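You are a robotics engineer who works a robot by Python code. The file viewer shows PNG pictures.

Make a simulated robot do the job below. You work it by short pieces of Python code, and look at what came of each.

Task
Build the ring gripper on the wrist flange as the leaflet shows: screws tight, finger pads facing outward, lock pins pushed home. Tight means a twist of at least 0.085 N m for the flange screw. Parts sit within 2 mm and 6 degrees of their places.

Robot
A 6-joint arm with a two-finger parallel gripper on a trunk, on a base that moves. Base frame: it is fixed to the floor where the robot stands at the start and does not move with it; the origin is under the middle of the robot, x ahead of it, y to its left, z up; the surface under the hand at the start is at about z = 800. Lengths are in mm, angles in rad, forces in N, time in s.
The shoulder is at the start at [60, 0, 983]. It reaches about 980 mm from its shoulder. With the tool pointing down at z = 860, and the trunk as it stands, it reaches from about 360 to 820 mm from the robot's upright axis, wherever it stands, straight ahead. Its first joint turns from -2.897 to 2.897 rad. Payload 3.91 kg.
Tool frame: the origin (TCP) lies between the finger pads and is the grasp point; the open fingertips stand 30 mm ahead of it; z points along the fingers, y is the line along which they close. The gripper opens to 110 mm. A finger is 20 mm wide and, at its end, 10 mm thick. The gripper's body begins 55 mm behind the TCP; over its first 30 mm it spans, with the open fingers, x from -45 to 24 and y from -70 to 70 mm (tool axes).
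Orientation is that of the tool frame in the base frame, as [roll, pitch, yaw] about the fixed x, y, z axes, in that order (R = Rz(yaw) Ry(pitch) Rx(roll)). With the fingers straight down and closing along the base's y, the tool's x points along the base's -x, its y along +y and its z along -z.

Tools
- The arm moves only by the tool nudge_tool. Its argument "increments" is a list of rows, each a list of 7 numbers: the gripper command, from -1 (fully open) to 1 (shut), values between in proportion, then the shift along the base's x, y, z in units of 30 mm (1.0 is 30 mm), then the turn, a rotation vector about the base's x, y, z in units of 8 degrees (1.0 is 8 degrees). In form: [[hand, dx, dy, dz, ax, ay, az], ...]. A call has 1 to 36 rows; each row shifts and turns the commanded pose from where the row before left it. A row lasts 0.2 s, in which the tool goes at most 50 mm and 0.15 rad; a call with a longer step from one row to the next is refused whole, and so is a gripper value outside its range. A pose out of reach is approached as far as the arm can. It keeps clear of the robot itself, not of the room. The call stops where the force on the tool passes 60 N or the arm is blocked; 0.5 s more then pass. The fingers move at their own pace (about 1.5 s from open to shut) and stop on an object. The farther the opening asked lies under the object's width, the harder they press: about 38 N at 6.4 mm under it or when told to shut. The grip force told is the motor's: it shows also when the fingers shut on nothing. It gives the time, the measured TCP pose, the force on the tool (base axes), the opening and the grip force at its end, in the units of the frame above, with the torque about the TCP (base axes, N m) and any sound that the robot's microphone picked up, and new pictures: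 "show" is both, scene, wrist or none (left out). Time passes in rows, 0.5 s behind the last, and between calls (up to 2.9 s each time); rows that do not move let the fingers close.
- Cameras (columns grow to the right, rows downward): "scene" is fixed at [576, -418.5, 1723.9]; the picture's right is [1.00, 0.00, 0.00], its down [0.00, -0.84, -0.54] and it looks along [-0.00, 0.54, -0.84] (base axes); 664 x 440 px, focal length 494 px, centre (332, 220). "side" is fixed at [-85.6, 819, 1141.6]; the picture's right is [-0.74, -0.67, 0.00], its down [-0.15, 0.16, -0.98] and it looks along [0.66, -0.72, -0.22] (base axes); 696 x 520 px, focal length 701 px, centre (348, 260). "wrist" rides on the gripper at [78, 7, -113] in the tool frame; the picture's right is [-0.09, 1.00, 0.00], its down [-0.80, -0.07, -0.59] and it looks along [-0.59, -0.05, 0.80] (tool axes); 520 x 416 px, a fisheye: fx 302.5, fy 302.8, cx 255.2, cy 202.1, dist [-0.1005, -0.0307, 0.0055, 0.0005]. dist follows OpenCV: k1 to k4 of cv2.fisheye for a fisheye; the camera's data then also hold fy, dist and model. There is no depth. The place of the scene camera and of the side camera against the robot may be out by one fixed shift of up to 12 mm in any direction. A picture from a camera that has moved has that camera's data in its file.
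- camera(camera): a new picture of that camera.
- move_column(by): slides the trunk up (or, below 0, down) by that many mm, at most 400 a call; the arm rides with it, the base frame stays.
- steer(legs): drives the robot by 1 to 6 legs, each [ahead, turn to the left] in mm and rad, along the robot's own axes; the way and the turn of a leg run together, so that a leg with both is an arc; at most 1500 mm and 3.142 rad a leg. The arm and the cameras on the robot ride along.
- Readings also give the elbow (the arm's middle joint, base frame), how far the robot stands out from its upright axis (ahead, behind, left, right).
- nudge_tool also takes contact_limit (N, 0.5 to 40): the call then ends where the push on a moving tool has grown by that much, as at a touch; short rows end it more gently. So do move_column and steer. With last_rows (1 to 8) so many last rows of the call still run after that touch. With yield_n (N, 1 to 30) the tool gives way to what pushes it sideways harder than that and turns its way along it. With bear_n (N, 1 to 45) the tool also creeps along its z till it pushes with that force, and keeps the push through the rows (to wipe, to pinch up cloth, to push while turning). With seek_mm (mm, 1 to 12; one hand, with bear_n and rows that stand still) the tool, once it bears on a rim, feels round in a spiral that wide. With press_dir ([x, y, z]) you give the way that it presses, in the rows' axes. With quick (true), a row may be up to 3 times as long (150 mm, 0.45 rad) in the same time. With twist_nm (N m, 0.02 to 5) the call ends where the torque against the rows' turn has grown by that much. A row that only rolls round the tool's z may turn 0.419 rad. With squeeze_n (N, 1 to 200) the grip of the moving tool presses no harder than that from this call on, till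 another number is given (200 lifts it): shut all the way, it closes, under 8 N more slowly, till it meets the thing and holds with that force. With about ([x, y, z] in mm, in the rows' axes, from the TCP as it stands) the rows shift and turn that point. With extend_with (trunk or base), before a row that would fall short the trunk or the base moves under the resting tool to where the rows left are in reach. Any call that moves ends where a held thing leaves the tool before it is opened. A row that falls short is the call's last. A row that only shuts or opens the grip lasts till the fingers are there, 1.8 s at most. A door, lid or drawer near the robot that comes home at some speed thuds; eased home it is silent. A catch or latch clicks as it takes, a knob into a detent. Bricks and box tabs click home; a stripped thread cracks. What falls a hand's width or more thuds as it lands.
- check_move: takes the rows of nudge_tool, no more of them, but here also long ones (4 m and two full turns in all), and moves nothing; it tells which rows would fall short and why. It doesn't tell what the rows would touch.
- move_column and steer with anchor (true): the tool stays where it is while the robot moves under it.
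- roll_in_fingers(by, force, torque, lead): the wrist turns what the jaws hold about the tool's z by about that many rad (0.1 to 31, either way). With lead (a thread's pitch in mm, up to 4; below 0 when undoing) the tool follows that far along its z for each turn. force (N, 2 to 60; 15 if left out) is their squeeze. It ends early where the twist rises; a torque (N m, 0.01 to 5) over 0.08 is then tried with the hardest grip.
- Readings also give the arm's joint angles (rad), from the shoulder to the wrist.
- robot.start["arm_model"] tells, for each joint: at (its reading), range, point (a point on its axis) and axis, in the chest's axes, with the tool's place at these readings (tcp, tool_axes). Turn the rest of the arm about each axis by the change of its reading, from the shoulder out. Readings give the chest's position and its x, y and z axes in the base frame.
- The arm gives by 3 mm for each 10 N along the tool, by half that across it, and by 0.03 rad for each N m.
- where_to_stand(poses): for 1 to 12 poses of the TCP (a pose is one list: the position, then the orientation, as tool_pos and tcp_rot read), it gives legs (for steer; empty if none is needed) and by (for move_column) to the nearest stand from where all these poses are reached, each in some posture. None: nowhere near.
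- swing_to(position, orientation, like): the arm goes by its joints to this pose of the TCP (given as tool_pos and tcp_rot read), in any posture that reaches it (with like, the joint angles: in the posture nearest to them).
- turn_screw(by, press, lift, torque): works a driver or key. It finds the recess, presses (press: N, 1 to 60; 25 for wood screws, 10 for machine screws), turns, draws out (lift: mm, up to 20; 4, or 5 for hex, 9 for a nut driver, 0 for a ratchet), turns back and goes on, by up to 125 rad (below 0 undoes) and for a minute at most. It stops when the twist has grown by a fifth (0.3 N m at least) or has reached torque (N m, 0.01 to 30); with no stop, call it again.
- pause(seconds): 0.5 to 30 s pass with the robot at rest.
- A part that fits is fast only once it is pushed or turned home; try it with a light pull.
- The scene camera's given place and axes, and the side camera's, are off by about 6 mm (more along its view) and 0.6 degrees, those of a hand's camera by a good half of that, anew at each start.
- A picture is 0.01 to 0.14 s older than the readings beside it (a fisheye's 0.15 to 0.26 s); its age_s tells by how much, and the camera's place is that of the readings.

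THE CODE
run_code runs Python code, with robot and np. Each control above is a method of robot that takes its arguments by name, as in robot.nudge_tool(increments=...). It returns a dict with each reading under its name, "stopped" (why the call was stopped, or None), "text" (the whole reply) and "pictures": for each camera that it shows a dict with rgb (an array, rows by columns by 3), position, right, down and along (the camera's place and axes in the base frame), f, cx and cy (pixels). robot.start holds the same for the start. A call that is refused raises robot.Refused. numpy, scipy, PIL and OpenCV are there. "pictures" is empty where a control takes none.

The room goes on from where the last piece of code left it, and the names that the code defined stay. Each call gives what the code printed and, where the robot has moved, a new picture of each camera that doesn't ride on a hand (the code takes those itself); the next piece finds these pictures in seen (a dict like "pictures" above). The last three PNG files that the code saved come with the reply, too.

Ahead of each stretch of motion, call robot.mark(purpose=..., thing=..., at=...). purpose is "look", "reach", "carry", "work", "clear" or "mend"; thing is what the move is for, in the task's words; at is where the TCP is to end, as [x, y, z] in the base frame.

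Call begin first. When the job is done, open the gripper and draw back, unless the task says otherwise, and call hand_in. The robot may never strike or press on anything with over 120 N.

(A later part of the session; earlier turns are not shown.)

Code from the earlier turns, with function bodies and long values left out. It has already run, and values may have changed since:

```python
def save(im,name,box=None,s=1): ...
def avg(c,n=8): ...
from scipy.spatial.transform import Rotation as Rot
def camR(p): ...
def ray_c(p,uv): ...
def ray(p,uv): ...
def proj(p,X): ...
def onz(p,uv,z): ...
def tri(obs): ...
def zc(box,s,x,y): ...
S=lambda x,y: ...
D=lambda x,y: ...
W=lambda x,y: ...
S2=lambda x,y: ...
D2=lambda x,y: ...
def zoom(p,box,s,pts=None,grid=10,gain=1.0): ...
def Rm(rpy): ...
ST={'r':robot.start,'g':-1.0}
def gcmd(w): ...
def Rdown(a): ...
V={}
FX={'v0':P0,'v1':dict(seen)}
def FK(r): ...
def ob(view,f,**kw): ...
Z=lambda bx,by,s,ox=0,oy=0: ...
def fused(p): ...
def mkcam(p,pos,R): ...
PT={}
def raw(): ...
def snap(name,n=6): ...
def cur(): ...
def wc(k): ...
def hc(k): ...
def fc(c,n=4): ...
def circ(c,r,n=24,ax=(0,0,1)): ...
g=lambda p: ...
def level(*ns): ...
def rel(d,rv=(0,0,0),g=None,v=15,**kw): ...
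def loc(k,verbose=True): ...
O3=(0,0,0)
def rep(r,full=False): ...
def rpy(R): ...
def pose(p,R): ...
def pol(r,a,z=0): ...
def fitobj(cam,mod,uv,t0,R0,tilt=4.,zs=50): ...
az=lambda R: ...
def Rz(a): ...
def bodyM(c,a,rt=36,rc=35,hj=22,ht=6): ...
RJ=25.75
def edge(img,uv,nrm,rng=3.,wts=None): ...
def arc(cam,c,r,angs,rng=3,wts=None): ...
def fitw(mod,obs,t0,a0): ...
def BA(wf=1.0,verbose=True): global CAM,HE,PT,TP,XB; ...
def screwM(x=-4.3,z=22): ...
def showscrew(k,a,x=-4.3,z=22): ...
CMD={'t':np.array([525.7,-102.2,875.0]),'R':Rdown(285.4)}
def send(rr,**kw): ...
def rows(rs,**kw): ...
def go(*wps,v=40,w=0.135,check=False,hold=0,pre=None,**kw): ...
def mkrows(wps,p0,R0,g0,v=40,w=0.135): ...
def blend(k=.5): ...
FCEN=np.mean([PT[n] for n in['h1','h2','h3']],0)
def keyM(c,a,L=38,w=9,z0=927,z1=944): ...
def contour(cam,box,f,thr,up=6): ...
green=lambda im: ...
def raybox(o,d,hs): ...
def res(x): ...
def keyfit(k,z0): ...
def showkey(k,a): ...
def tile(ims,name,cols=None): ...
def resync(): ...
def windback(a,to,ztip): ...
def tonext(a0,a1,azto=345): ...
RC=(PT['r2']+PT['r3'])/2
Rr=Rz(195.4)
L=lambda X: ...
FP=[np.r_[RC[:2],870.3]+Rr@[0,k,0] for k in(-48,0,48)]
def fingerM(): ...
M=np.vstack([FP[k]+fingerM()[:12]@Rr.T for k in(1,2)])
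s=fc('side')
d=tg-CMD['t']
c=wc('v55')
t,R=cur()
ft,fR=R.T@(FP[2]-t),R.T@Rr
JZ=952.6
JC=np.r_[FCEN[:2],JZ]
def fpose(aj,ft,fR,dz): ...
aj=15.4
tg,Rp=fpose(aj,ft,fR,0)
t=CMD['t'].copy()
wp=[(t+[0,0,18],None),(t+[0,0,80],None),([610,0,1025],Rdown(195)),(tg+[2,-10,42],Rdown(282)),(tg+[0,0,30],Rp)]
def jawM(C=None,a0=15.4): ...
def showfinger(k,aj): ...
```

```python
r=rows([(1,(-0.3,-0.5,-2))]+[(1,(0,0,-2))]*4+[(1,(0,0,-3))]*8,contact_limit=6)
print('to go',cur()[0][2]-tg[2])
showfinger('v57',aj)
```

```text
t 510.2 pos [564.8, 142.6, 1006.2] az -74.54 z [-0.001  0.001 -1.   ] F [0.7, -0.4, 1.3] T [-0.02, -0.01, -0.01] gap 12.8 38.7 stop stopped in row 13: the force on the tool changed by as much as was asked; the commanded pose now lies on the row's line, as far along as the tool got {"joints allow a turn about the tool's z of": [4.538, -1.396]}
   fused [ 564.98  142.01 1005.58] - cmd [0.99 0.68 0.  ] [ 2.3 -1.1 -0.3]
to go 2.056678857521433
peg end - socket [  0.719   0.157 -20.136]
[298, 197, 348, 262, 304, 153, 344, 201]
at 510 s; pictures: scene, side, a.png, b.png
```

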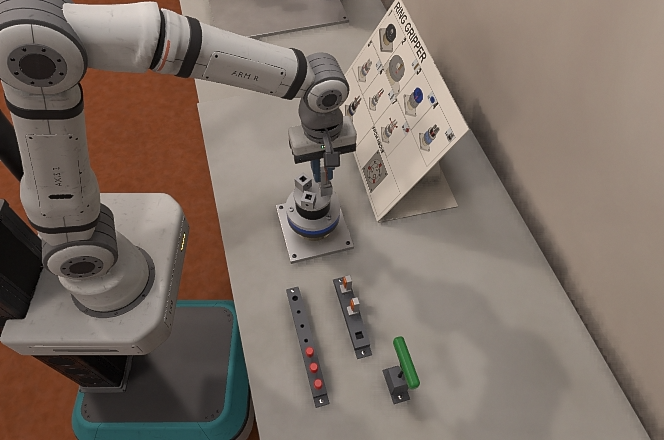

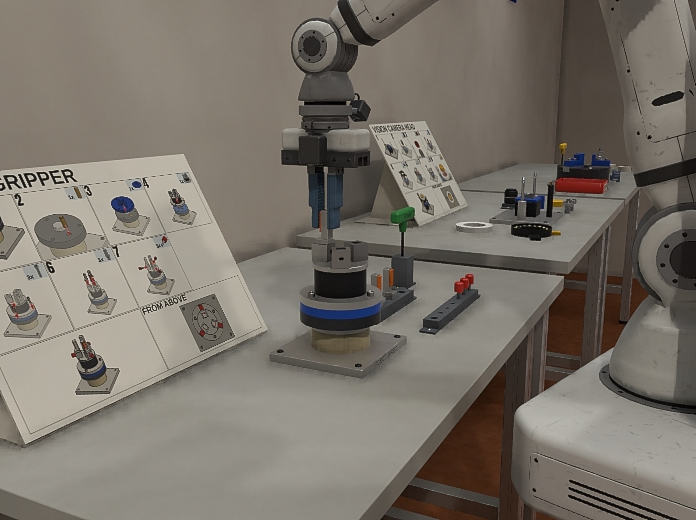

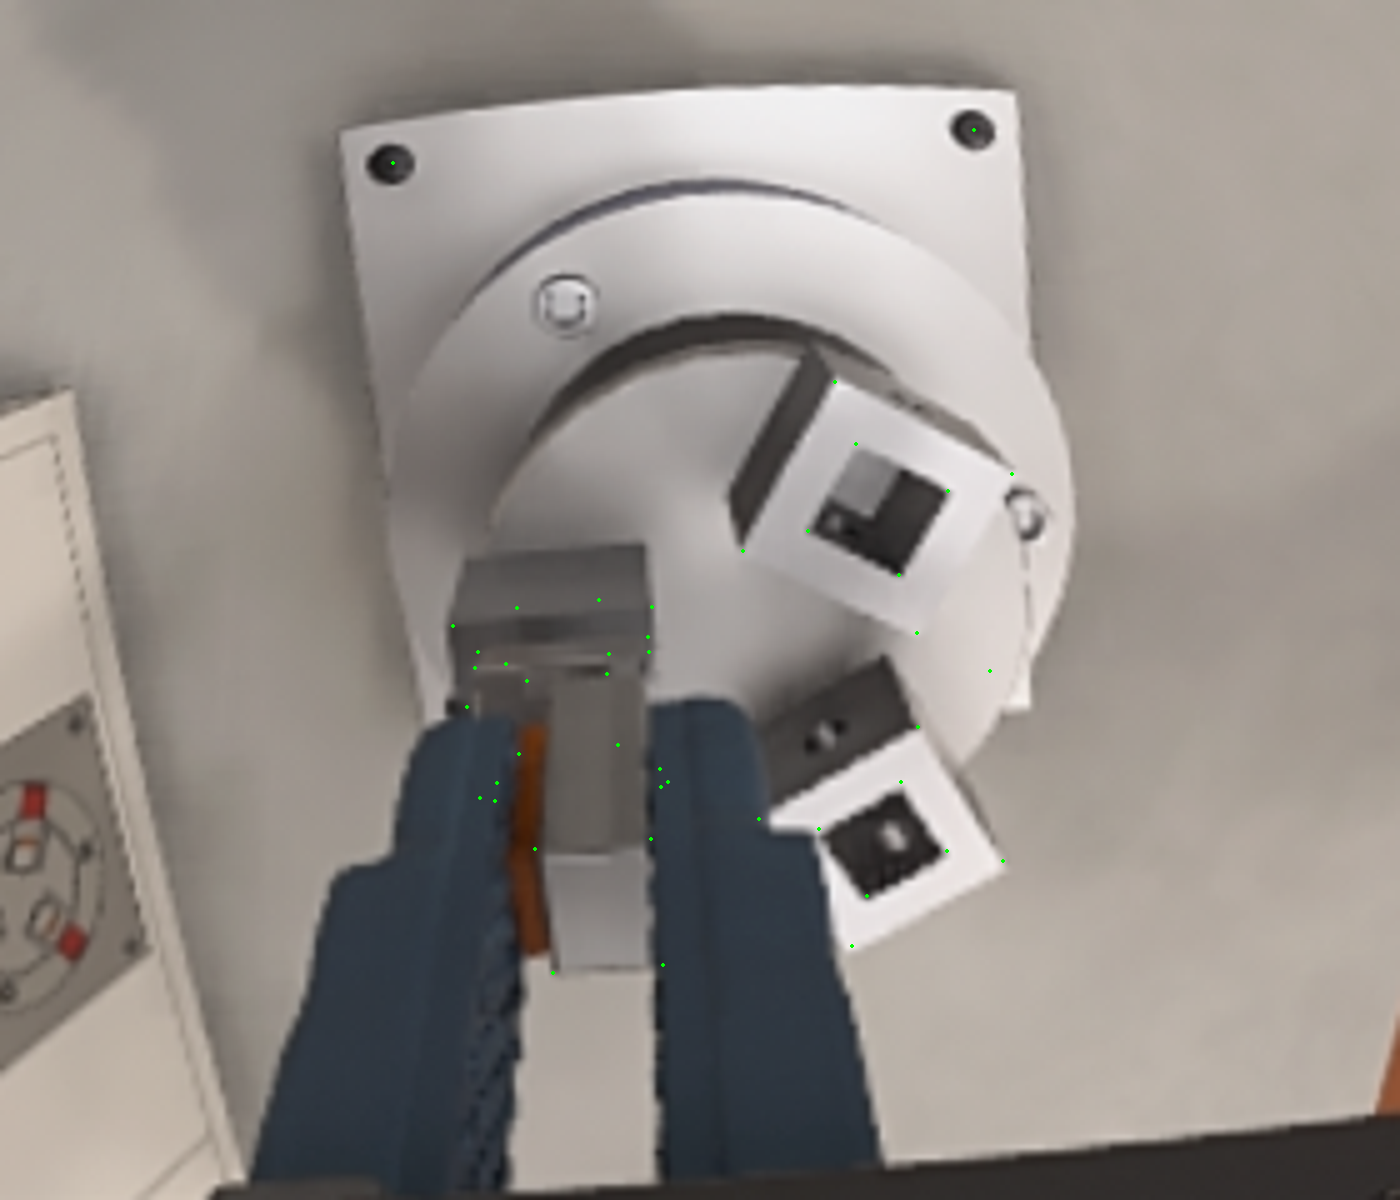

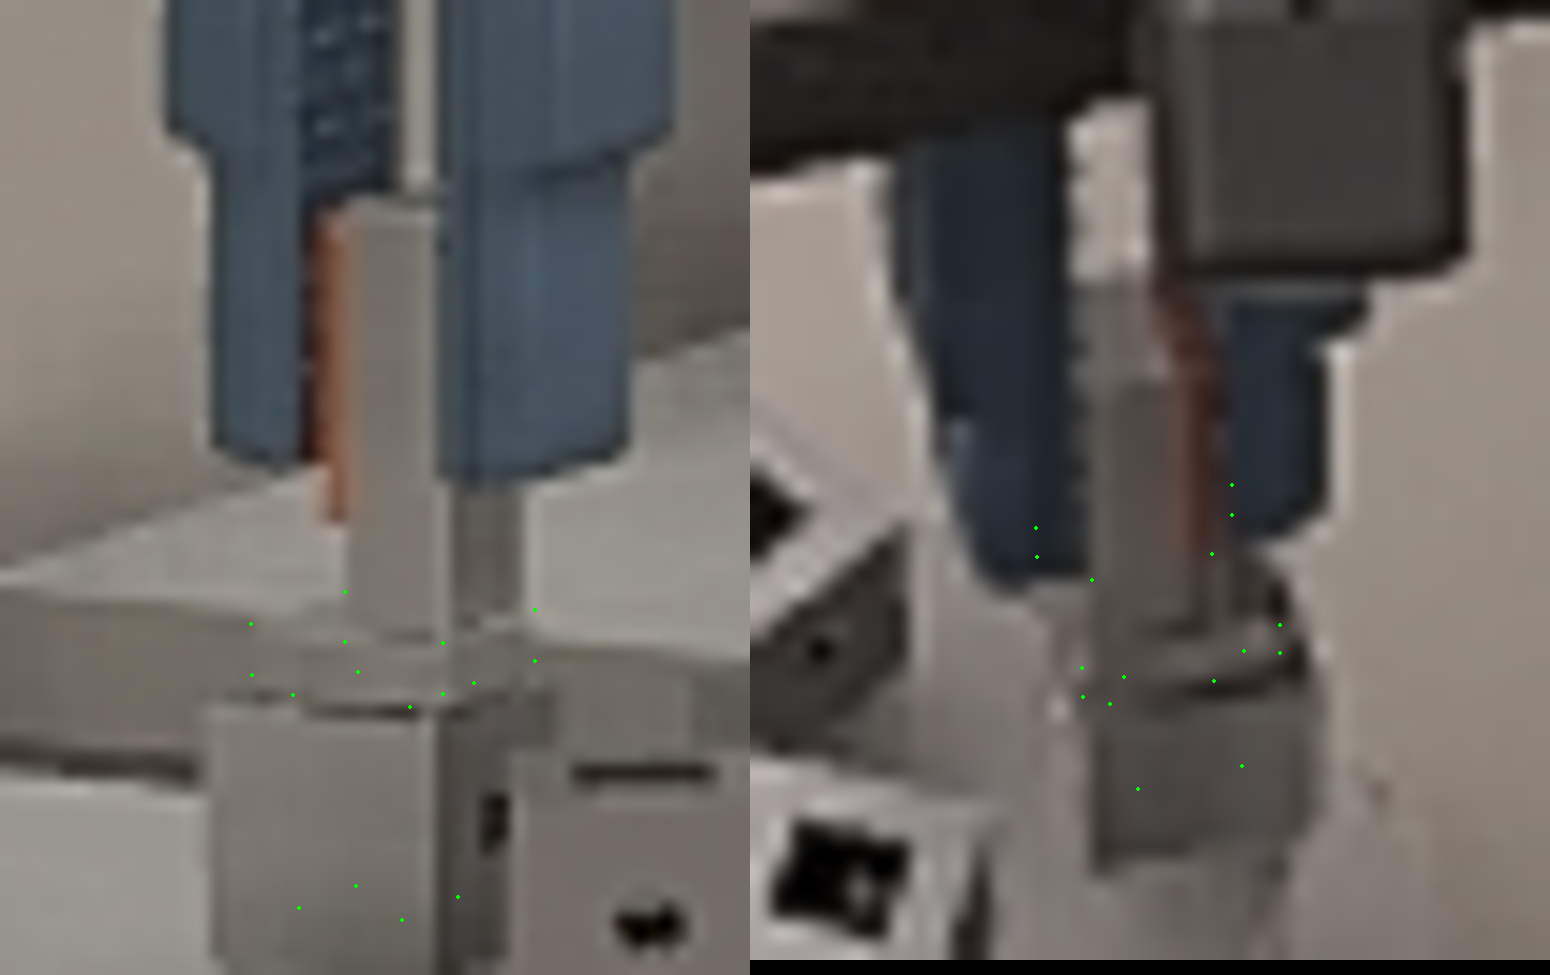

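```python
robot.mark(purpose='work',thing='finger 1',at=list(tg+[0,0,1.2]))
r=rows([(1,(0,0,-1.5))]*4+[(1,O3)]*2)
print('to go',cur()[0][2]-tg[2])
showfinger('v58',aj)
```

```text
t 511.4 pos [564.5, 142.6, 1006.1] az -74.54 z [ 0.001  0.001 -1.   ] F [0.4, 0.5, 14.8] T [-0.02, 0.08, -0.03] gap 12.8 37.8 stop None {'mean force': [0.6, -0.16, 14.99], "joints allow a turn about the tool's z of": [4.538, -1.396]}
   fused [ 564.66  141.73 1006.04] - cmd [0.67 0.41 6.46] [ 3.1 -2.7 -0.3]
to go 2.5168575937588002
peg end - socket [  0.514  -0.058 -19.668]
[298, 197, 348, 262, 304, 153, 344, 201]
at 511 s; pictures: scene, side, a.png, b.png
```

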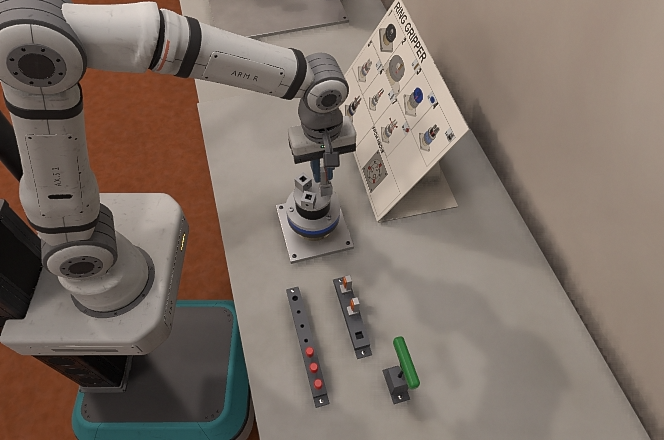

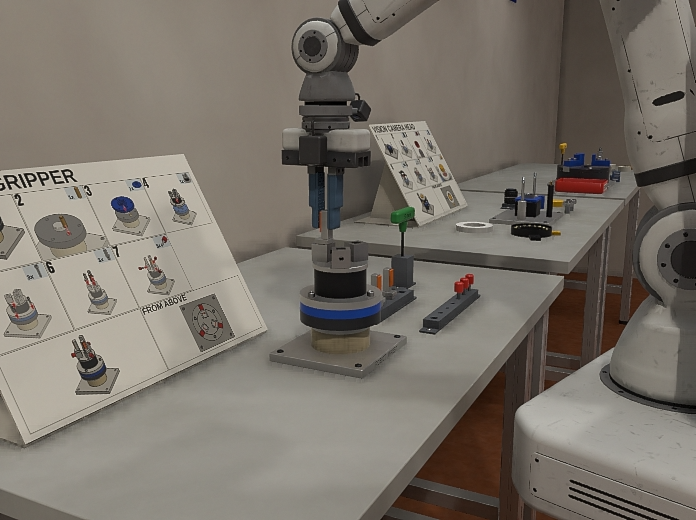

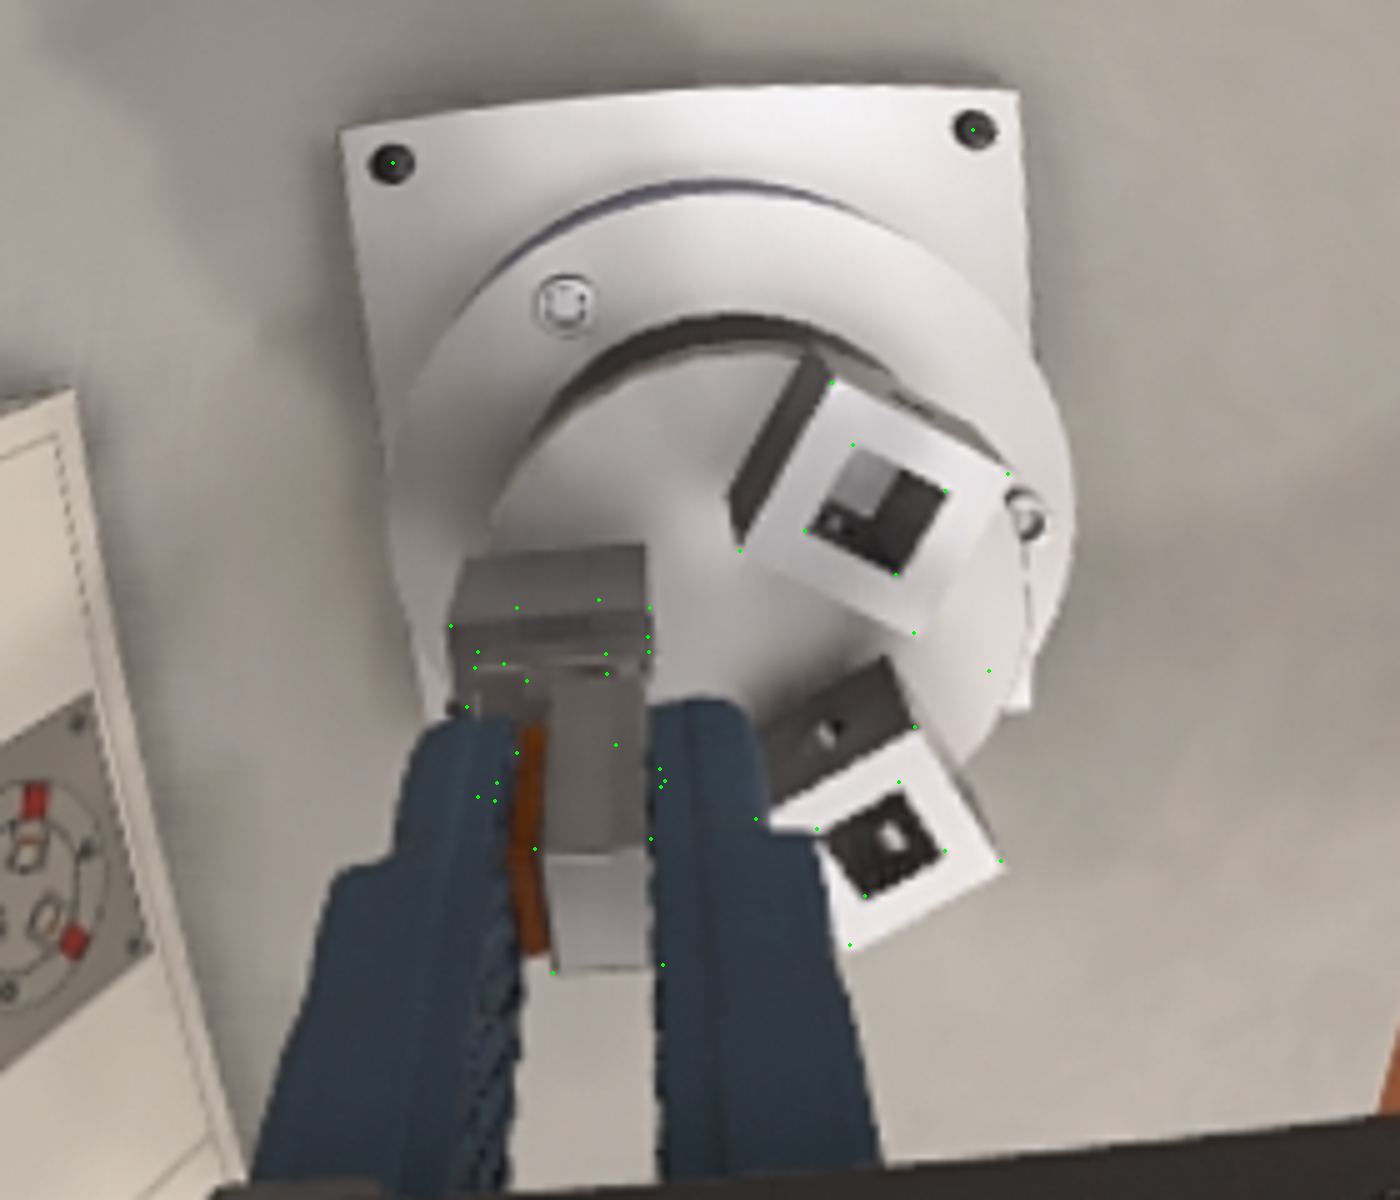

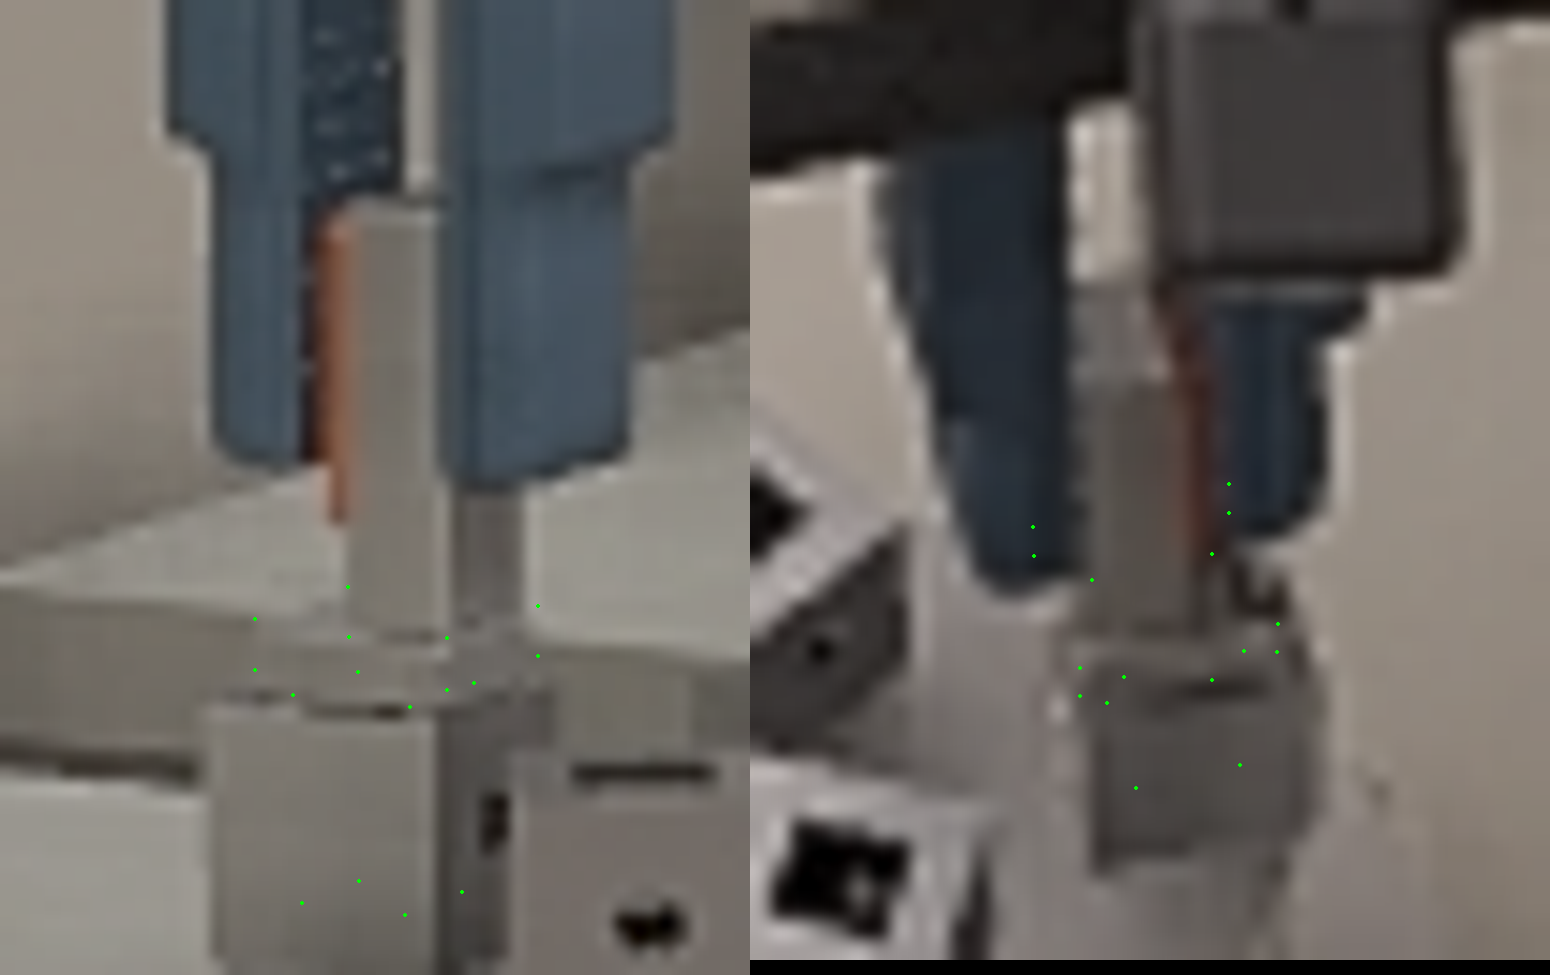

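```python
SEAT=45.8
def fingerM():
    m=[[x,y,0] for x in(-11.1,-.7) for y in(-6.6,6.6)]+[[x,y,zz_] for x in(-11.4,8.2) for y in(-8.4,8.4) for zz_ in(-39.3,-45.3)]+[[x,y,-67] for x in(-5.8,5.8) for y in(-5.8,5.8)]
    return np.array(m)
def fpose(aj,ft,fR,dz):
    Rt=Rz(aj)@np.round(fR).T
    return JC+pol(RJ,aj,SEAT+dz)-Rt@ft,Rt
robot.mark(purpose='clear',thing='finger 1',at=[572,115,1030])
rows([(1,(0,0,5.5)),(gcmd(22),O3)])
CMD['t']=CMD['t']+[.4,.2,0]
t=CMD['t'].copy(); Rp=Rdown(285.4); tg=FP[1]+Rr@[-4.4,0,8]
robot.mark(purpose='reach',thing='finger 2',at=list(tg))
go((t+pol(12,285.4,10),Rp,gcmd(22)),(t+pol(40,285.4,12),None),(t+pol(90,285.4,-5),None,gcmd(28)),(tg+pol(-15,285.4,55),None),(tg+[0,0,28],None),v=36,hold=2)
snap('v59'); c=wc('v59')
M=np.vstack([FP[k]+fingerM()[:12]@Rr.T for k in(0,1)])
s=fc('side')
tile([zoom(c,(190,60,320,240),5,proj(c,M),gain=1.2),zoom(s,(290,195,390,300),8,None)],'a.png')
```

```text
t 512.1 pos [564.6, 142.6, 1005.8] az -74.54 z [-0.001  0.001 -1.   ] F [0.4, -0.1, 0.5] T [-0.03, -0.02, -0.01] gap 21.8 0.1 stop None {"joints allow a turn about the tool's z of": [4.538, -1.396]}
   fused [ 564.75  141.87 1005.61] - cmd [0.76 0.54 0.53] [ 2.5 -0.8 -0.3]
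t 514.6 pos [624.9, -68.0, 905.9] az -74.54 z [-0.001  0.001 -1.   ] F [-0.7, 0.2, 0.2] T [0.04, 0.01, 0.05] gap 27.6 0.0 stop None {'mean force': [-0.07, -0.07, -0.09], "joints allow a turn about the tool's z of": [4.887, -1.047]}
   fused [625.46 -68.79 905.5 ] - cmd [-0.01  0.38 -0.8 ] [ 3.  -1.1  0.2]
at 515 s; pictures: scene, side, a.png
```

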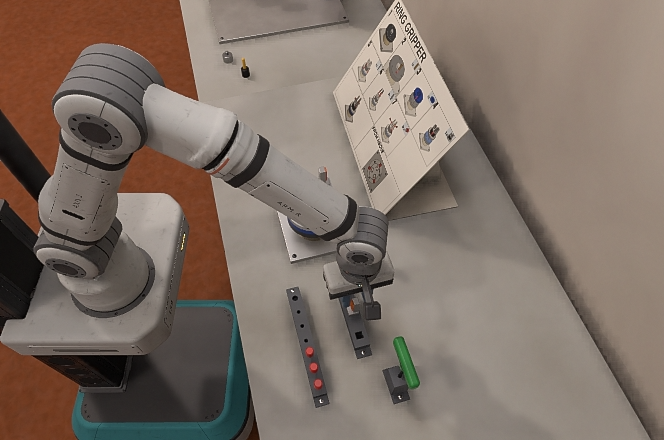

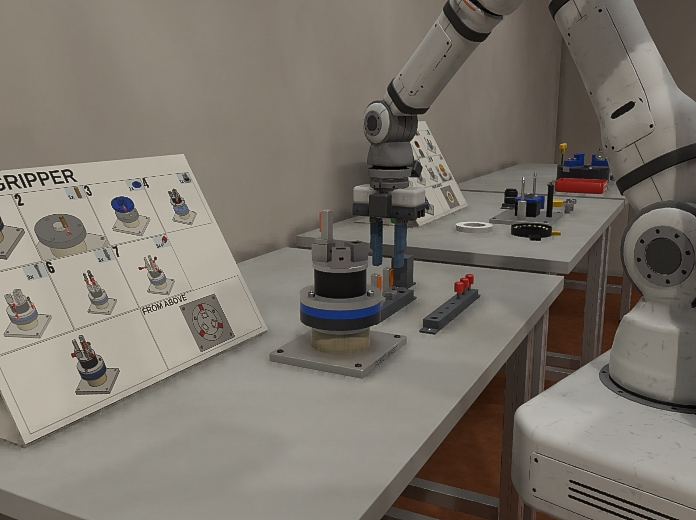

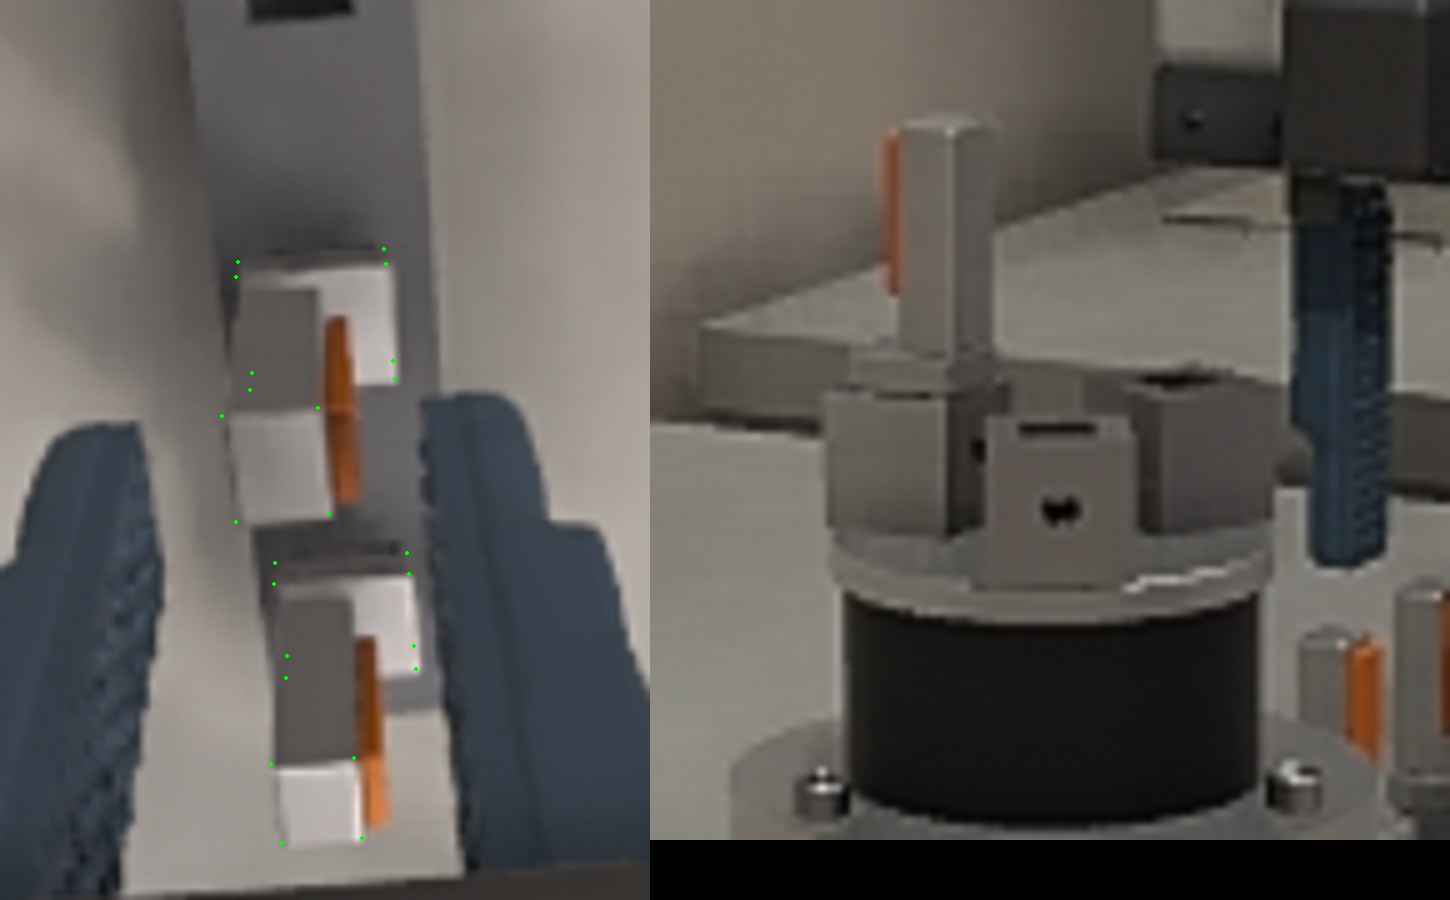

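```python
d=tg-CMD['t']+[-.3,-.2,0]
rows([(gcmd(23),(d[0],d[1],d[2]*.4)),(gcmd(23),(0,0,d[2]*.4)),(gcmd(23),(0,0,d[2]*.2)),(gcmd(23),O3),(1,O3)])
snap('v60'); c=wc('v60'); t,R=cur()
assert 12<ST['r']['finger_gap']<14
ft,fR=R.T@(FP[1]-t),R.T@Rr; print(ft); ft[1]=4.3
tile([zoom(c,(205,90,305,225),7,proj(hc('v60'),ft+fingerM()[:12]@fR.T),gain=1.2)],'c.png')
aj=135.4; tg,Rp=fpose(aj,ft,fR,0); print(tg,az(Rp))
robot.mark(purpose='carry',thing='finger 2',at=list(tg))
t=CMD['t'].copy()
wp=[(t+[0,0,18],None),(t+[0,0,80],None),([560,20,1035],Rdown(260)),([522,95,1046],Rdown(235)),(tg+[-1,-10,38],Rp),(tg+[0,0,27],Rp)]
go(*wp,v=36,w=.148,hold=3)
showfinger('v61',aj)
```

```text
t 516.3 pos [624.7, -69.4, 876.7] az -74.54 z [-0.001  0.001 -1.   ] F [0.0, -0.4, 0.4] T [0.01, 0.01, -0.04] gap 12.8 37.6 stop None {'mean force': [0.03, -0.04, 0.19], "joints allow a turn about the tool's z of": [4.887, -1.047]}
   fused [624.86 -69.23 876.75] - cmd [-0.31  0.13 -1.55] [ 3.  -1.   0.6]
[0.115 3.801 6.446]
[ 528.33   151.561 1004.846] 225.4
t 519.8 pos [526.9, 151.0, 1030.5] az -134.70 z [ 0. -0. -1.] F [0.6, -0.2, 0.7] T [0.0, 0.04, 0.02] gap 12.8 38.1 stop None {'mean force': [0.14, 0.24, -0.26], "joints allow a turn about the tool's z of": [3.316, -2.443]}
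   fused [ 527.69  151.46 1031.09] - cmd [-0.64 -0.1  -0.76] [-1.4 -1.4 -1.1]
peg end - socket [-0.742 -0.241  5.035]
[315, 202, 365, 267, 282, 148, 322, 196]
at 520 s; pictures: scene, side, c.png, a.png, b.png
```

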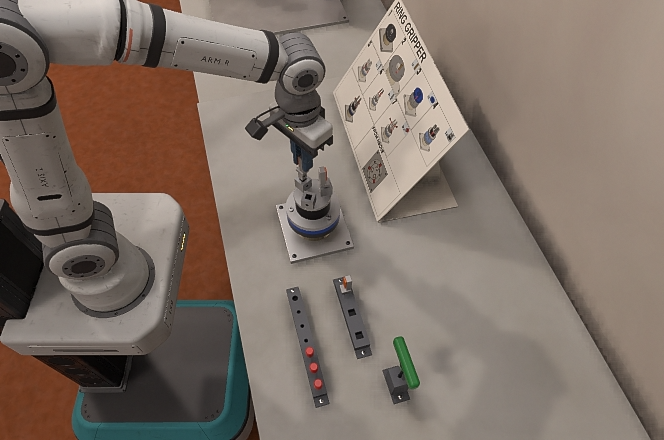

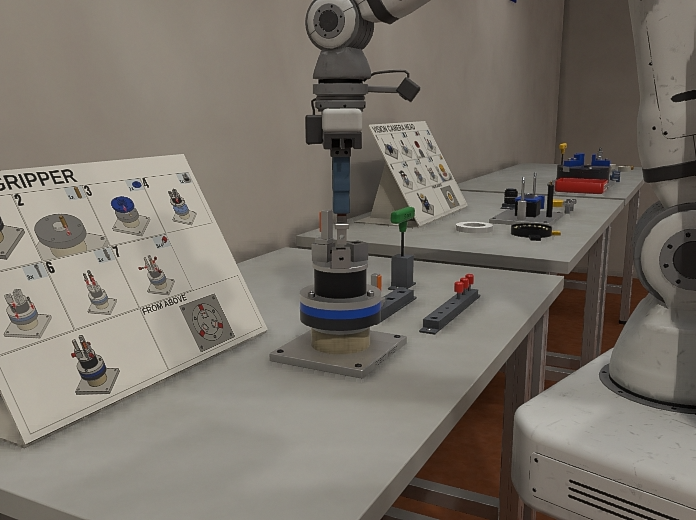

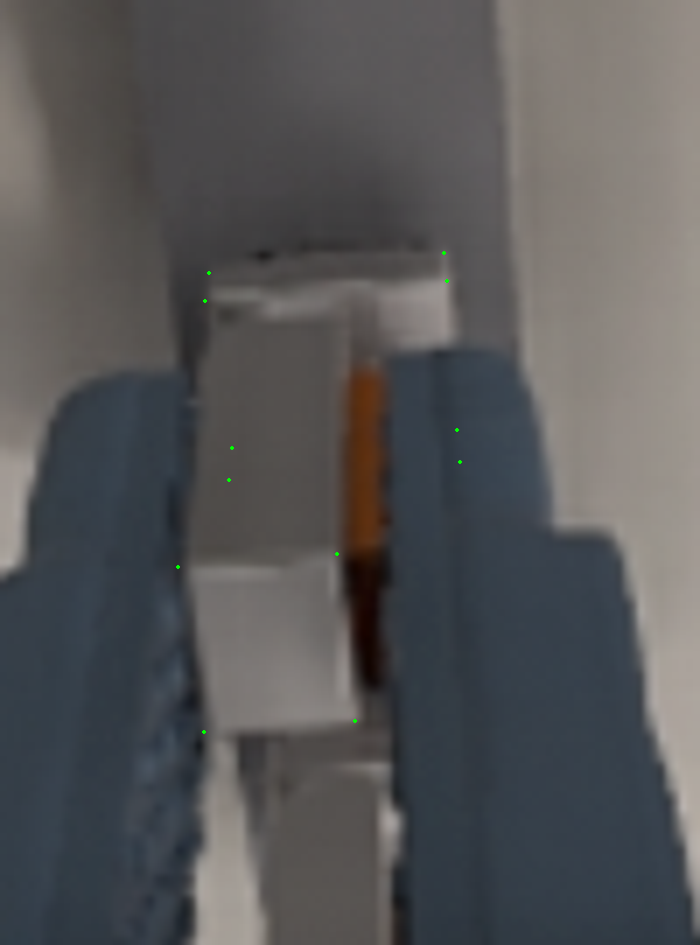

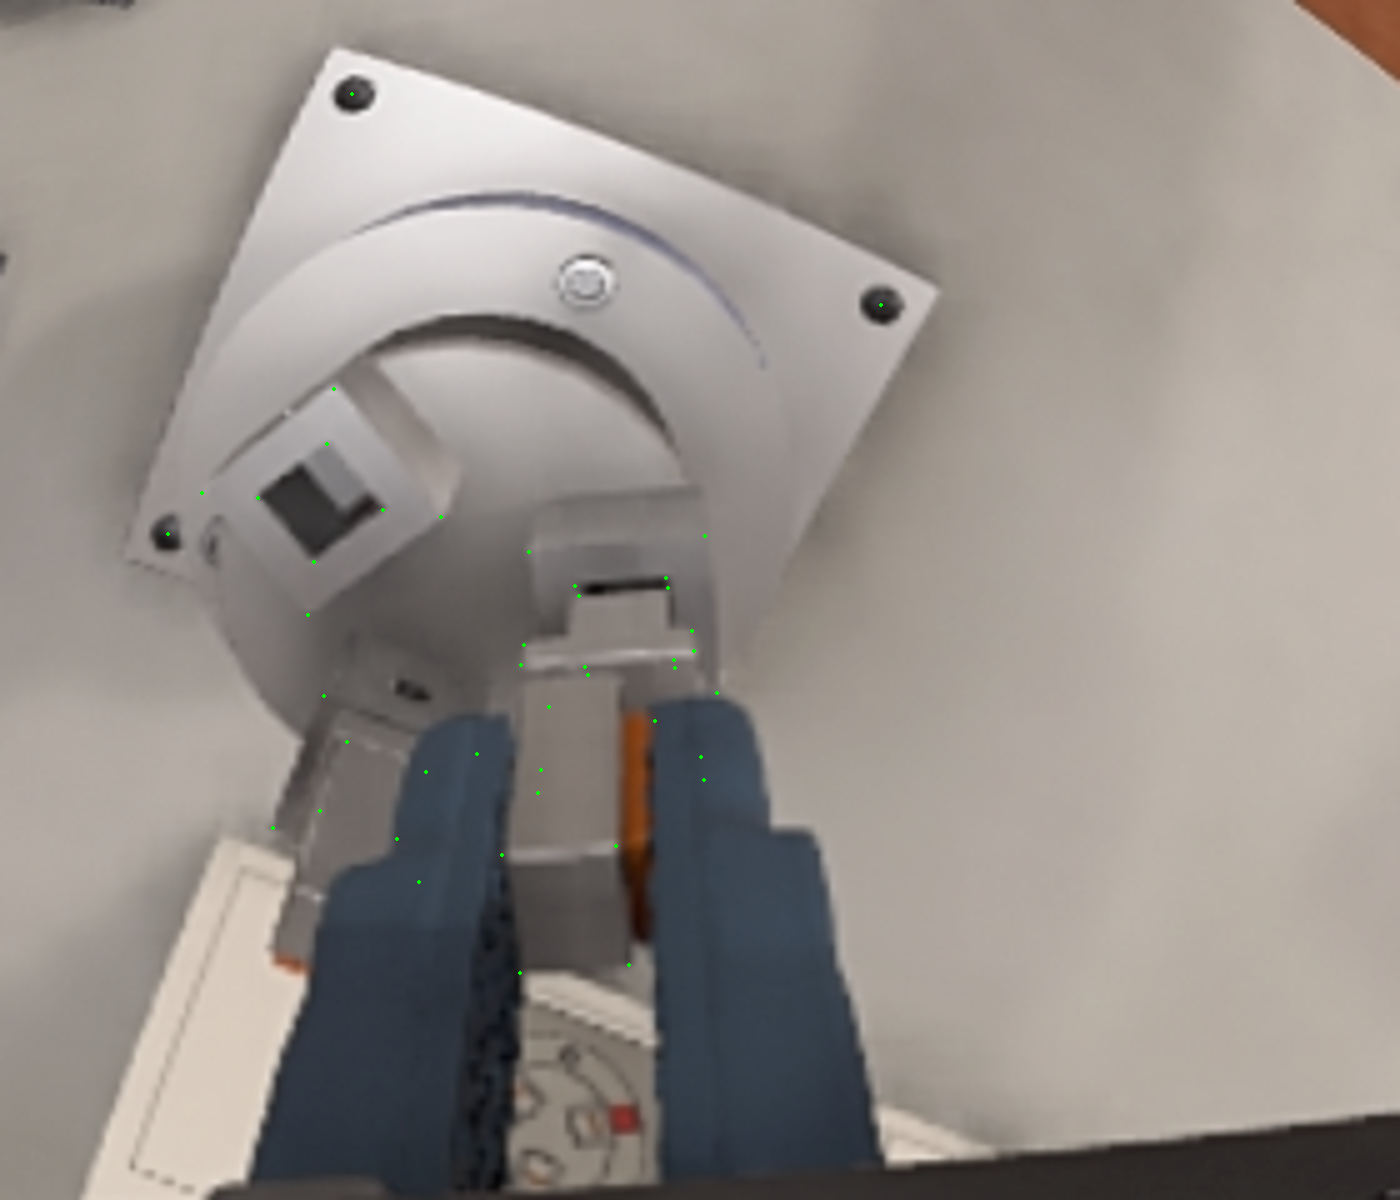

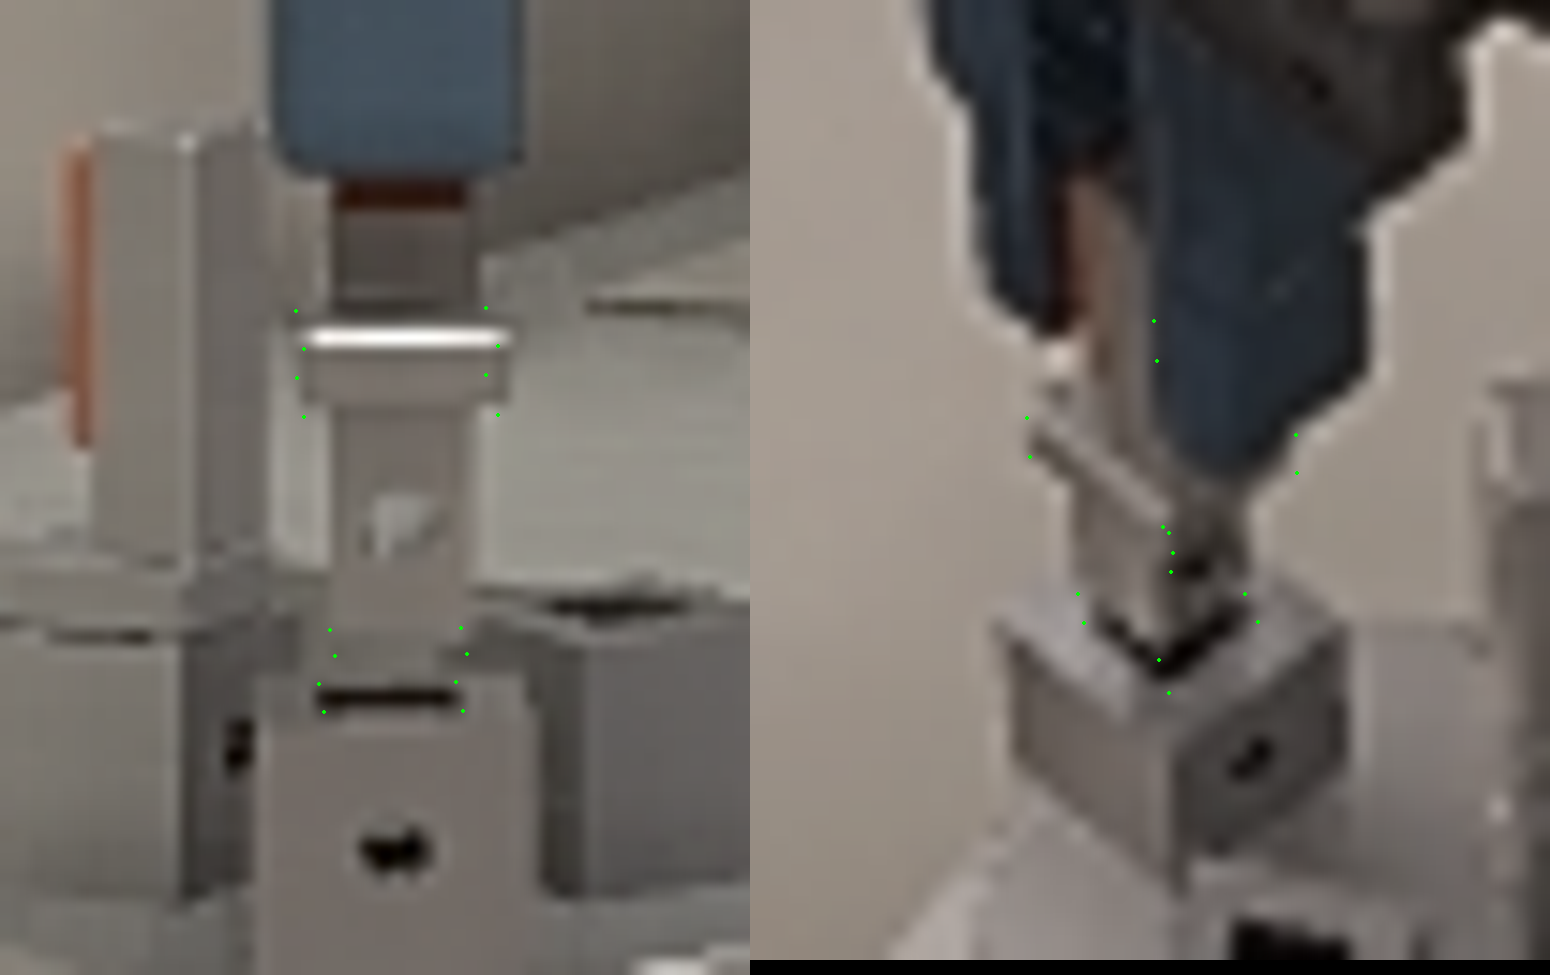

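```python
r=rows([(1,(0.35,0.9,-1.5))]+[(1,(0,0,-2))]*3+[(1,(0,0,-3))]*8,contact_limit=7)
togo=cur()[0][2]-tg[2]; print('to go',togo)
showfinger('v62',aj)
```

```text
t 522.9 pos [529.1, 153.6, 1004.5] az -134.70 z [ 0. -0. -1.] F [-0.4, -1.0, 1.9] T [0.04, -0.02, -0.02] gap 12.8 37.9 stop stopped in row 12: the force on the tool changed by as much as was asked; the commanded pose now lies on the row's line, as far along as the tool got {"joints allow a turn about the tool's z of": [3.316, -2.443]}
   fused [ 528.62  152.77 1004.74] - cmd [-0.06  0.31  0.  ] [-0.4 -1.7 -1.1]
to go -0.10480581929198252
peg end - socket [  0.211   1.141 -21.311]
[315, 202, 365, 267, 282, 148, 322, 196]
at 523 s; pictures: scene, side, a.png, b.png
```

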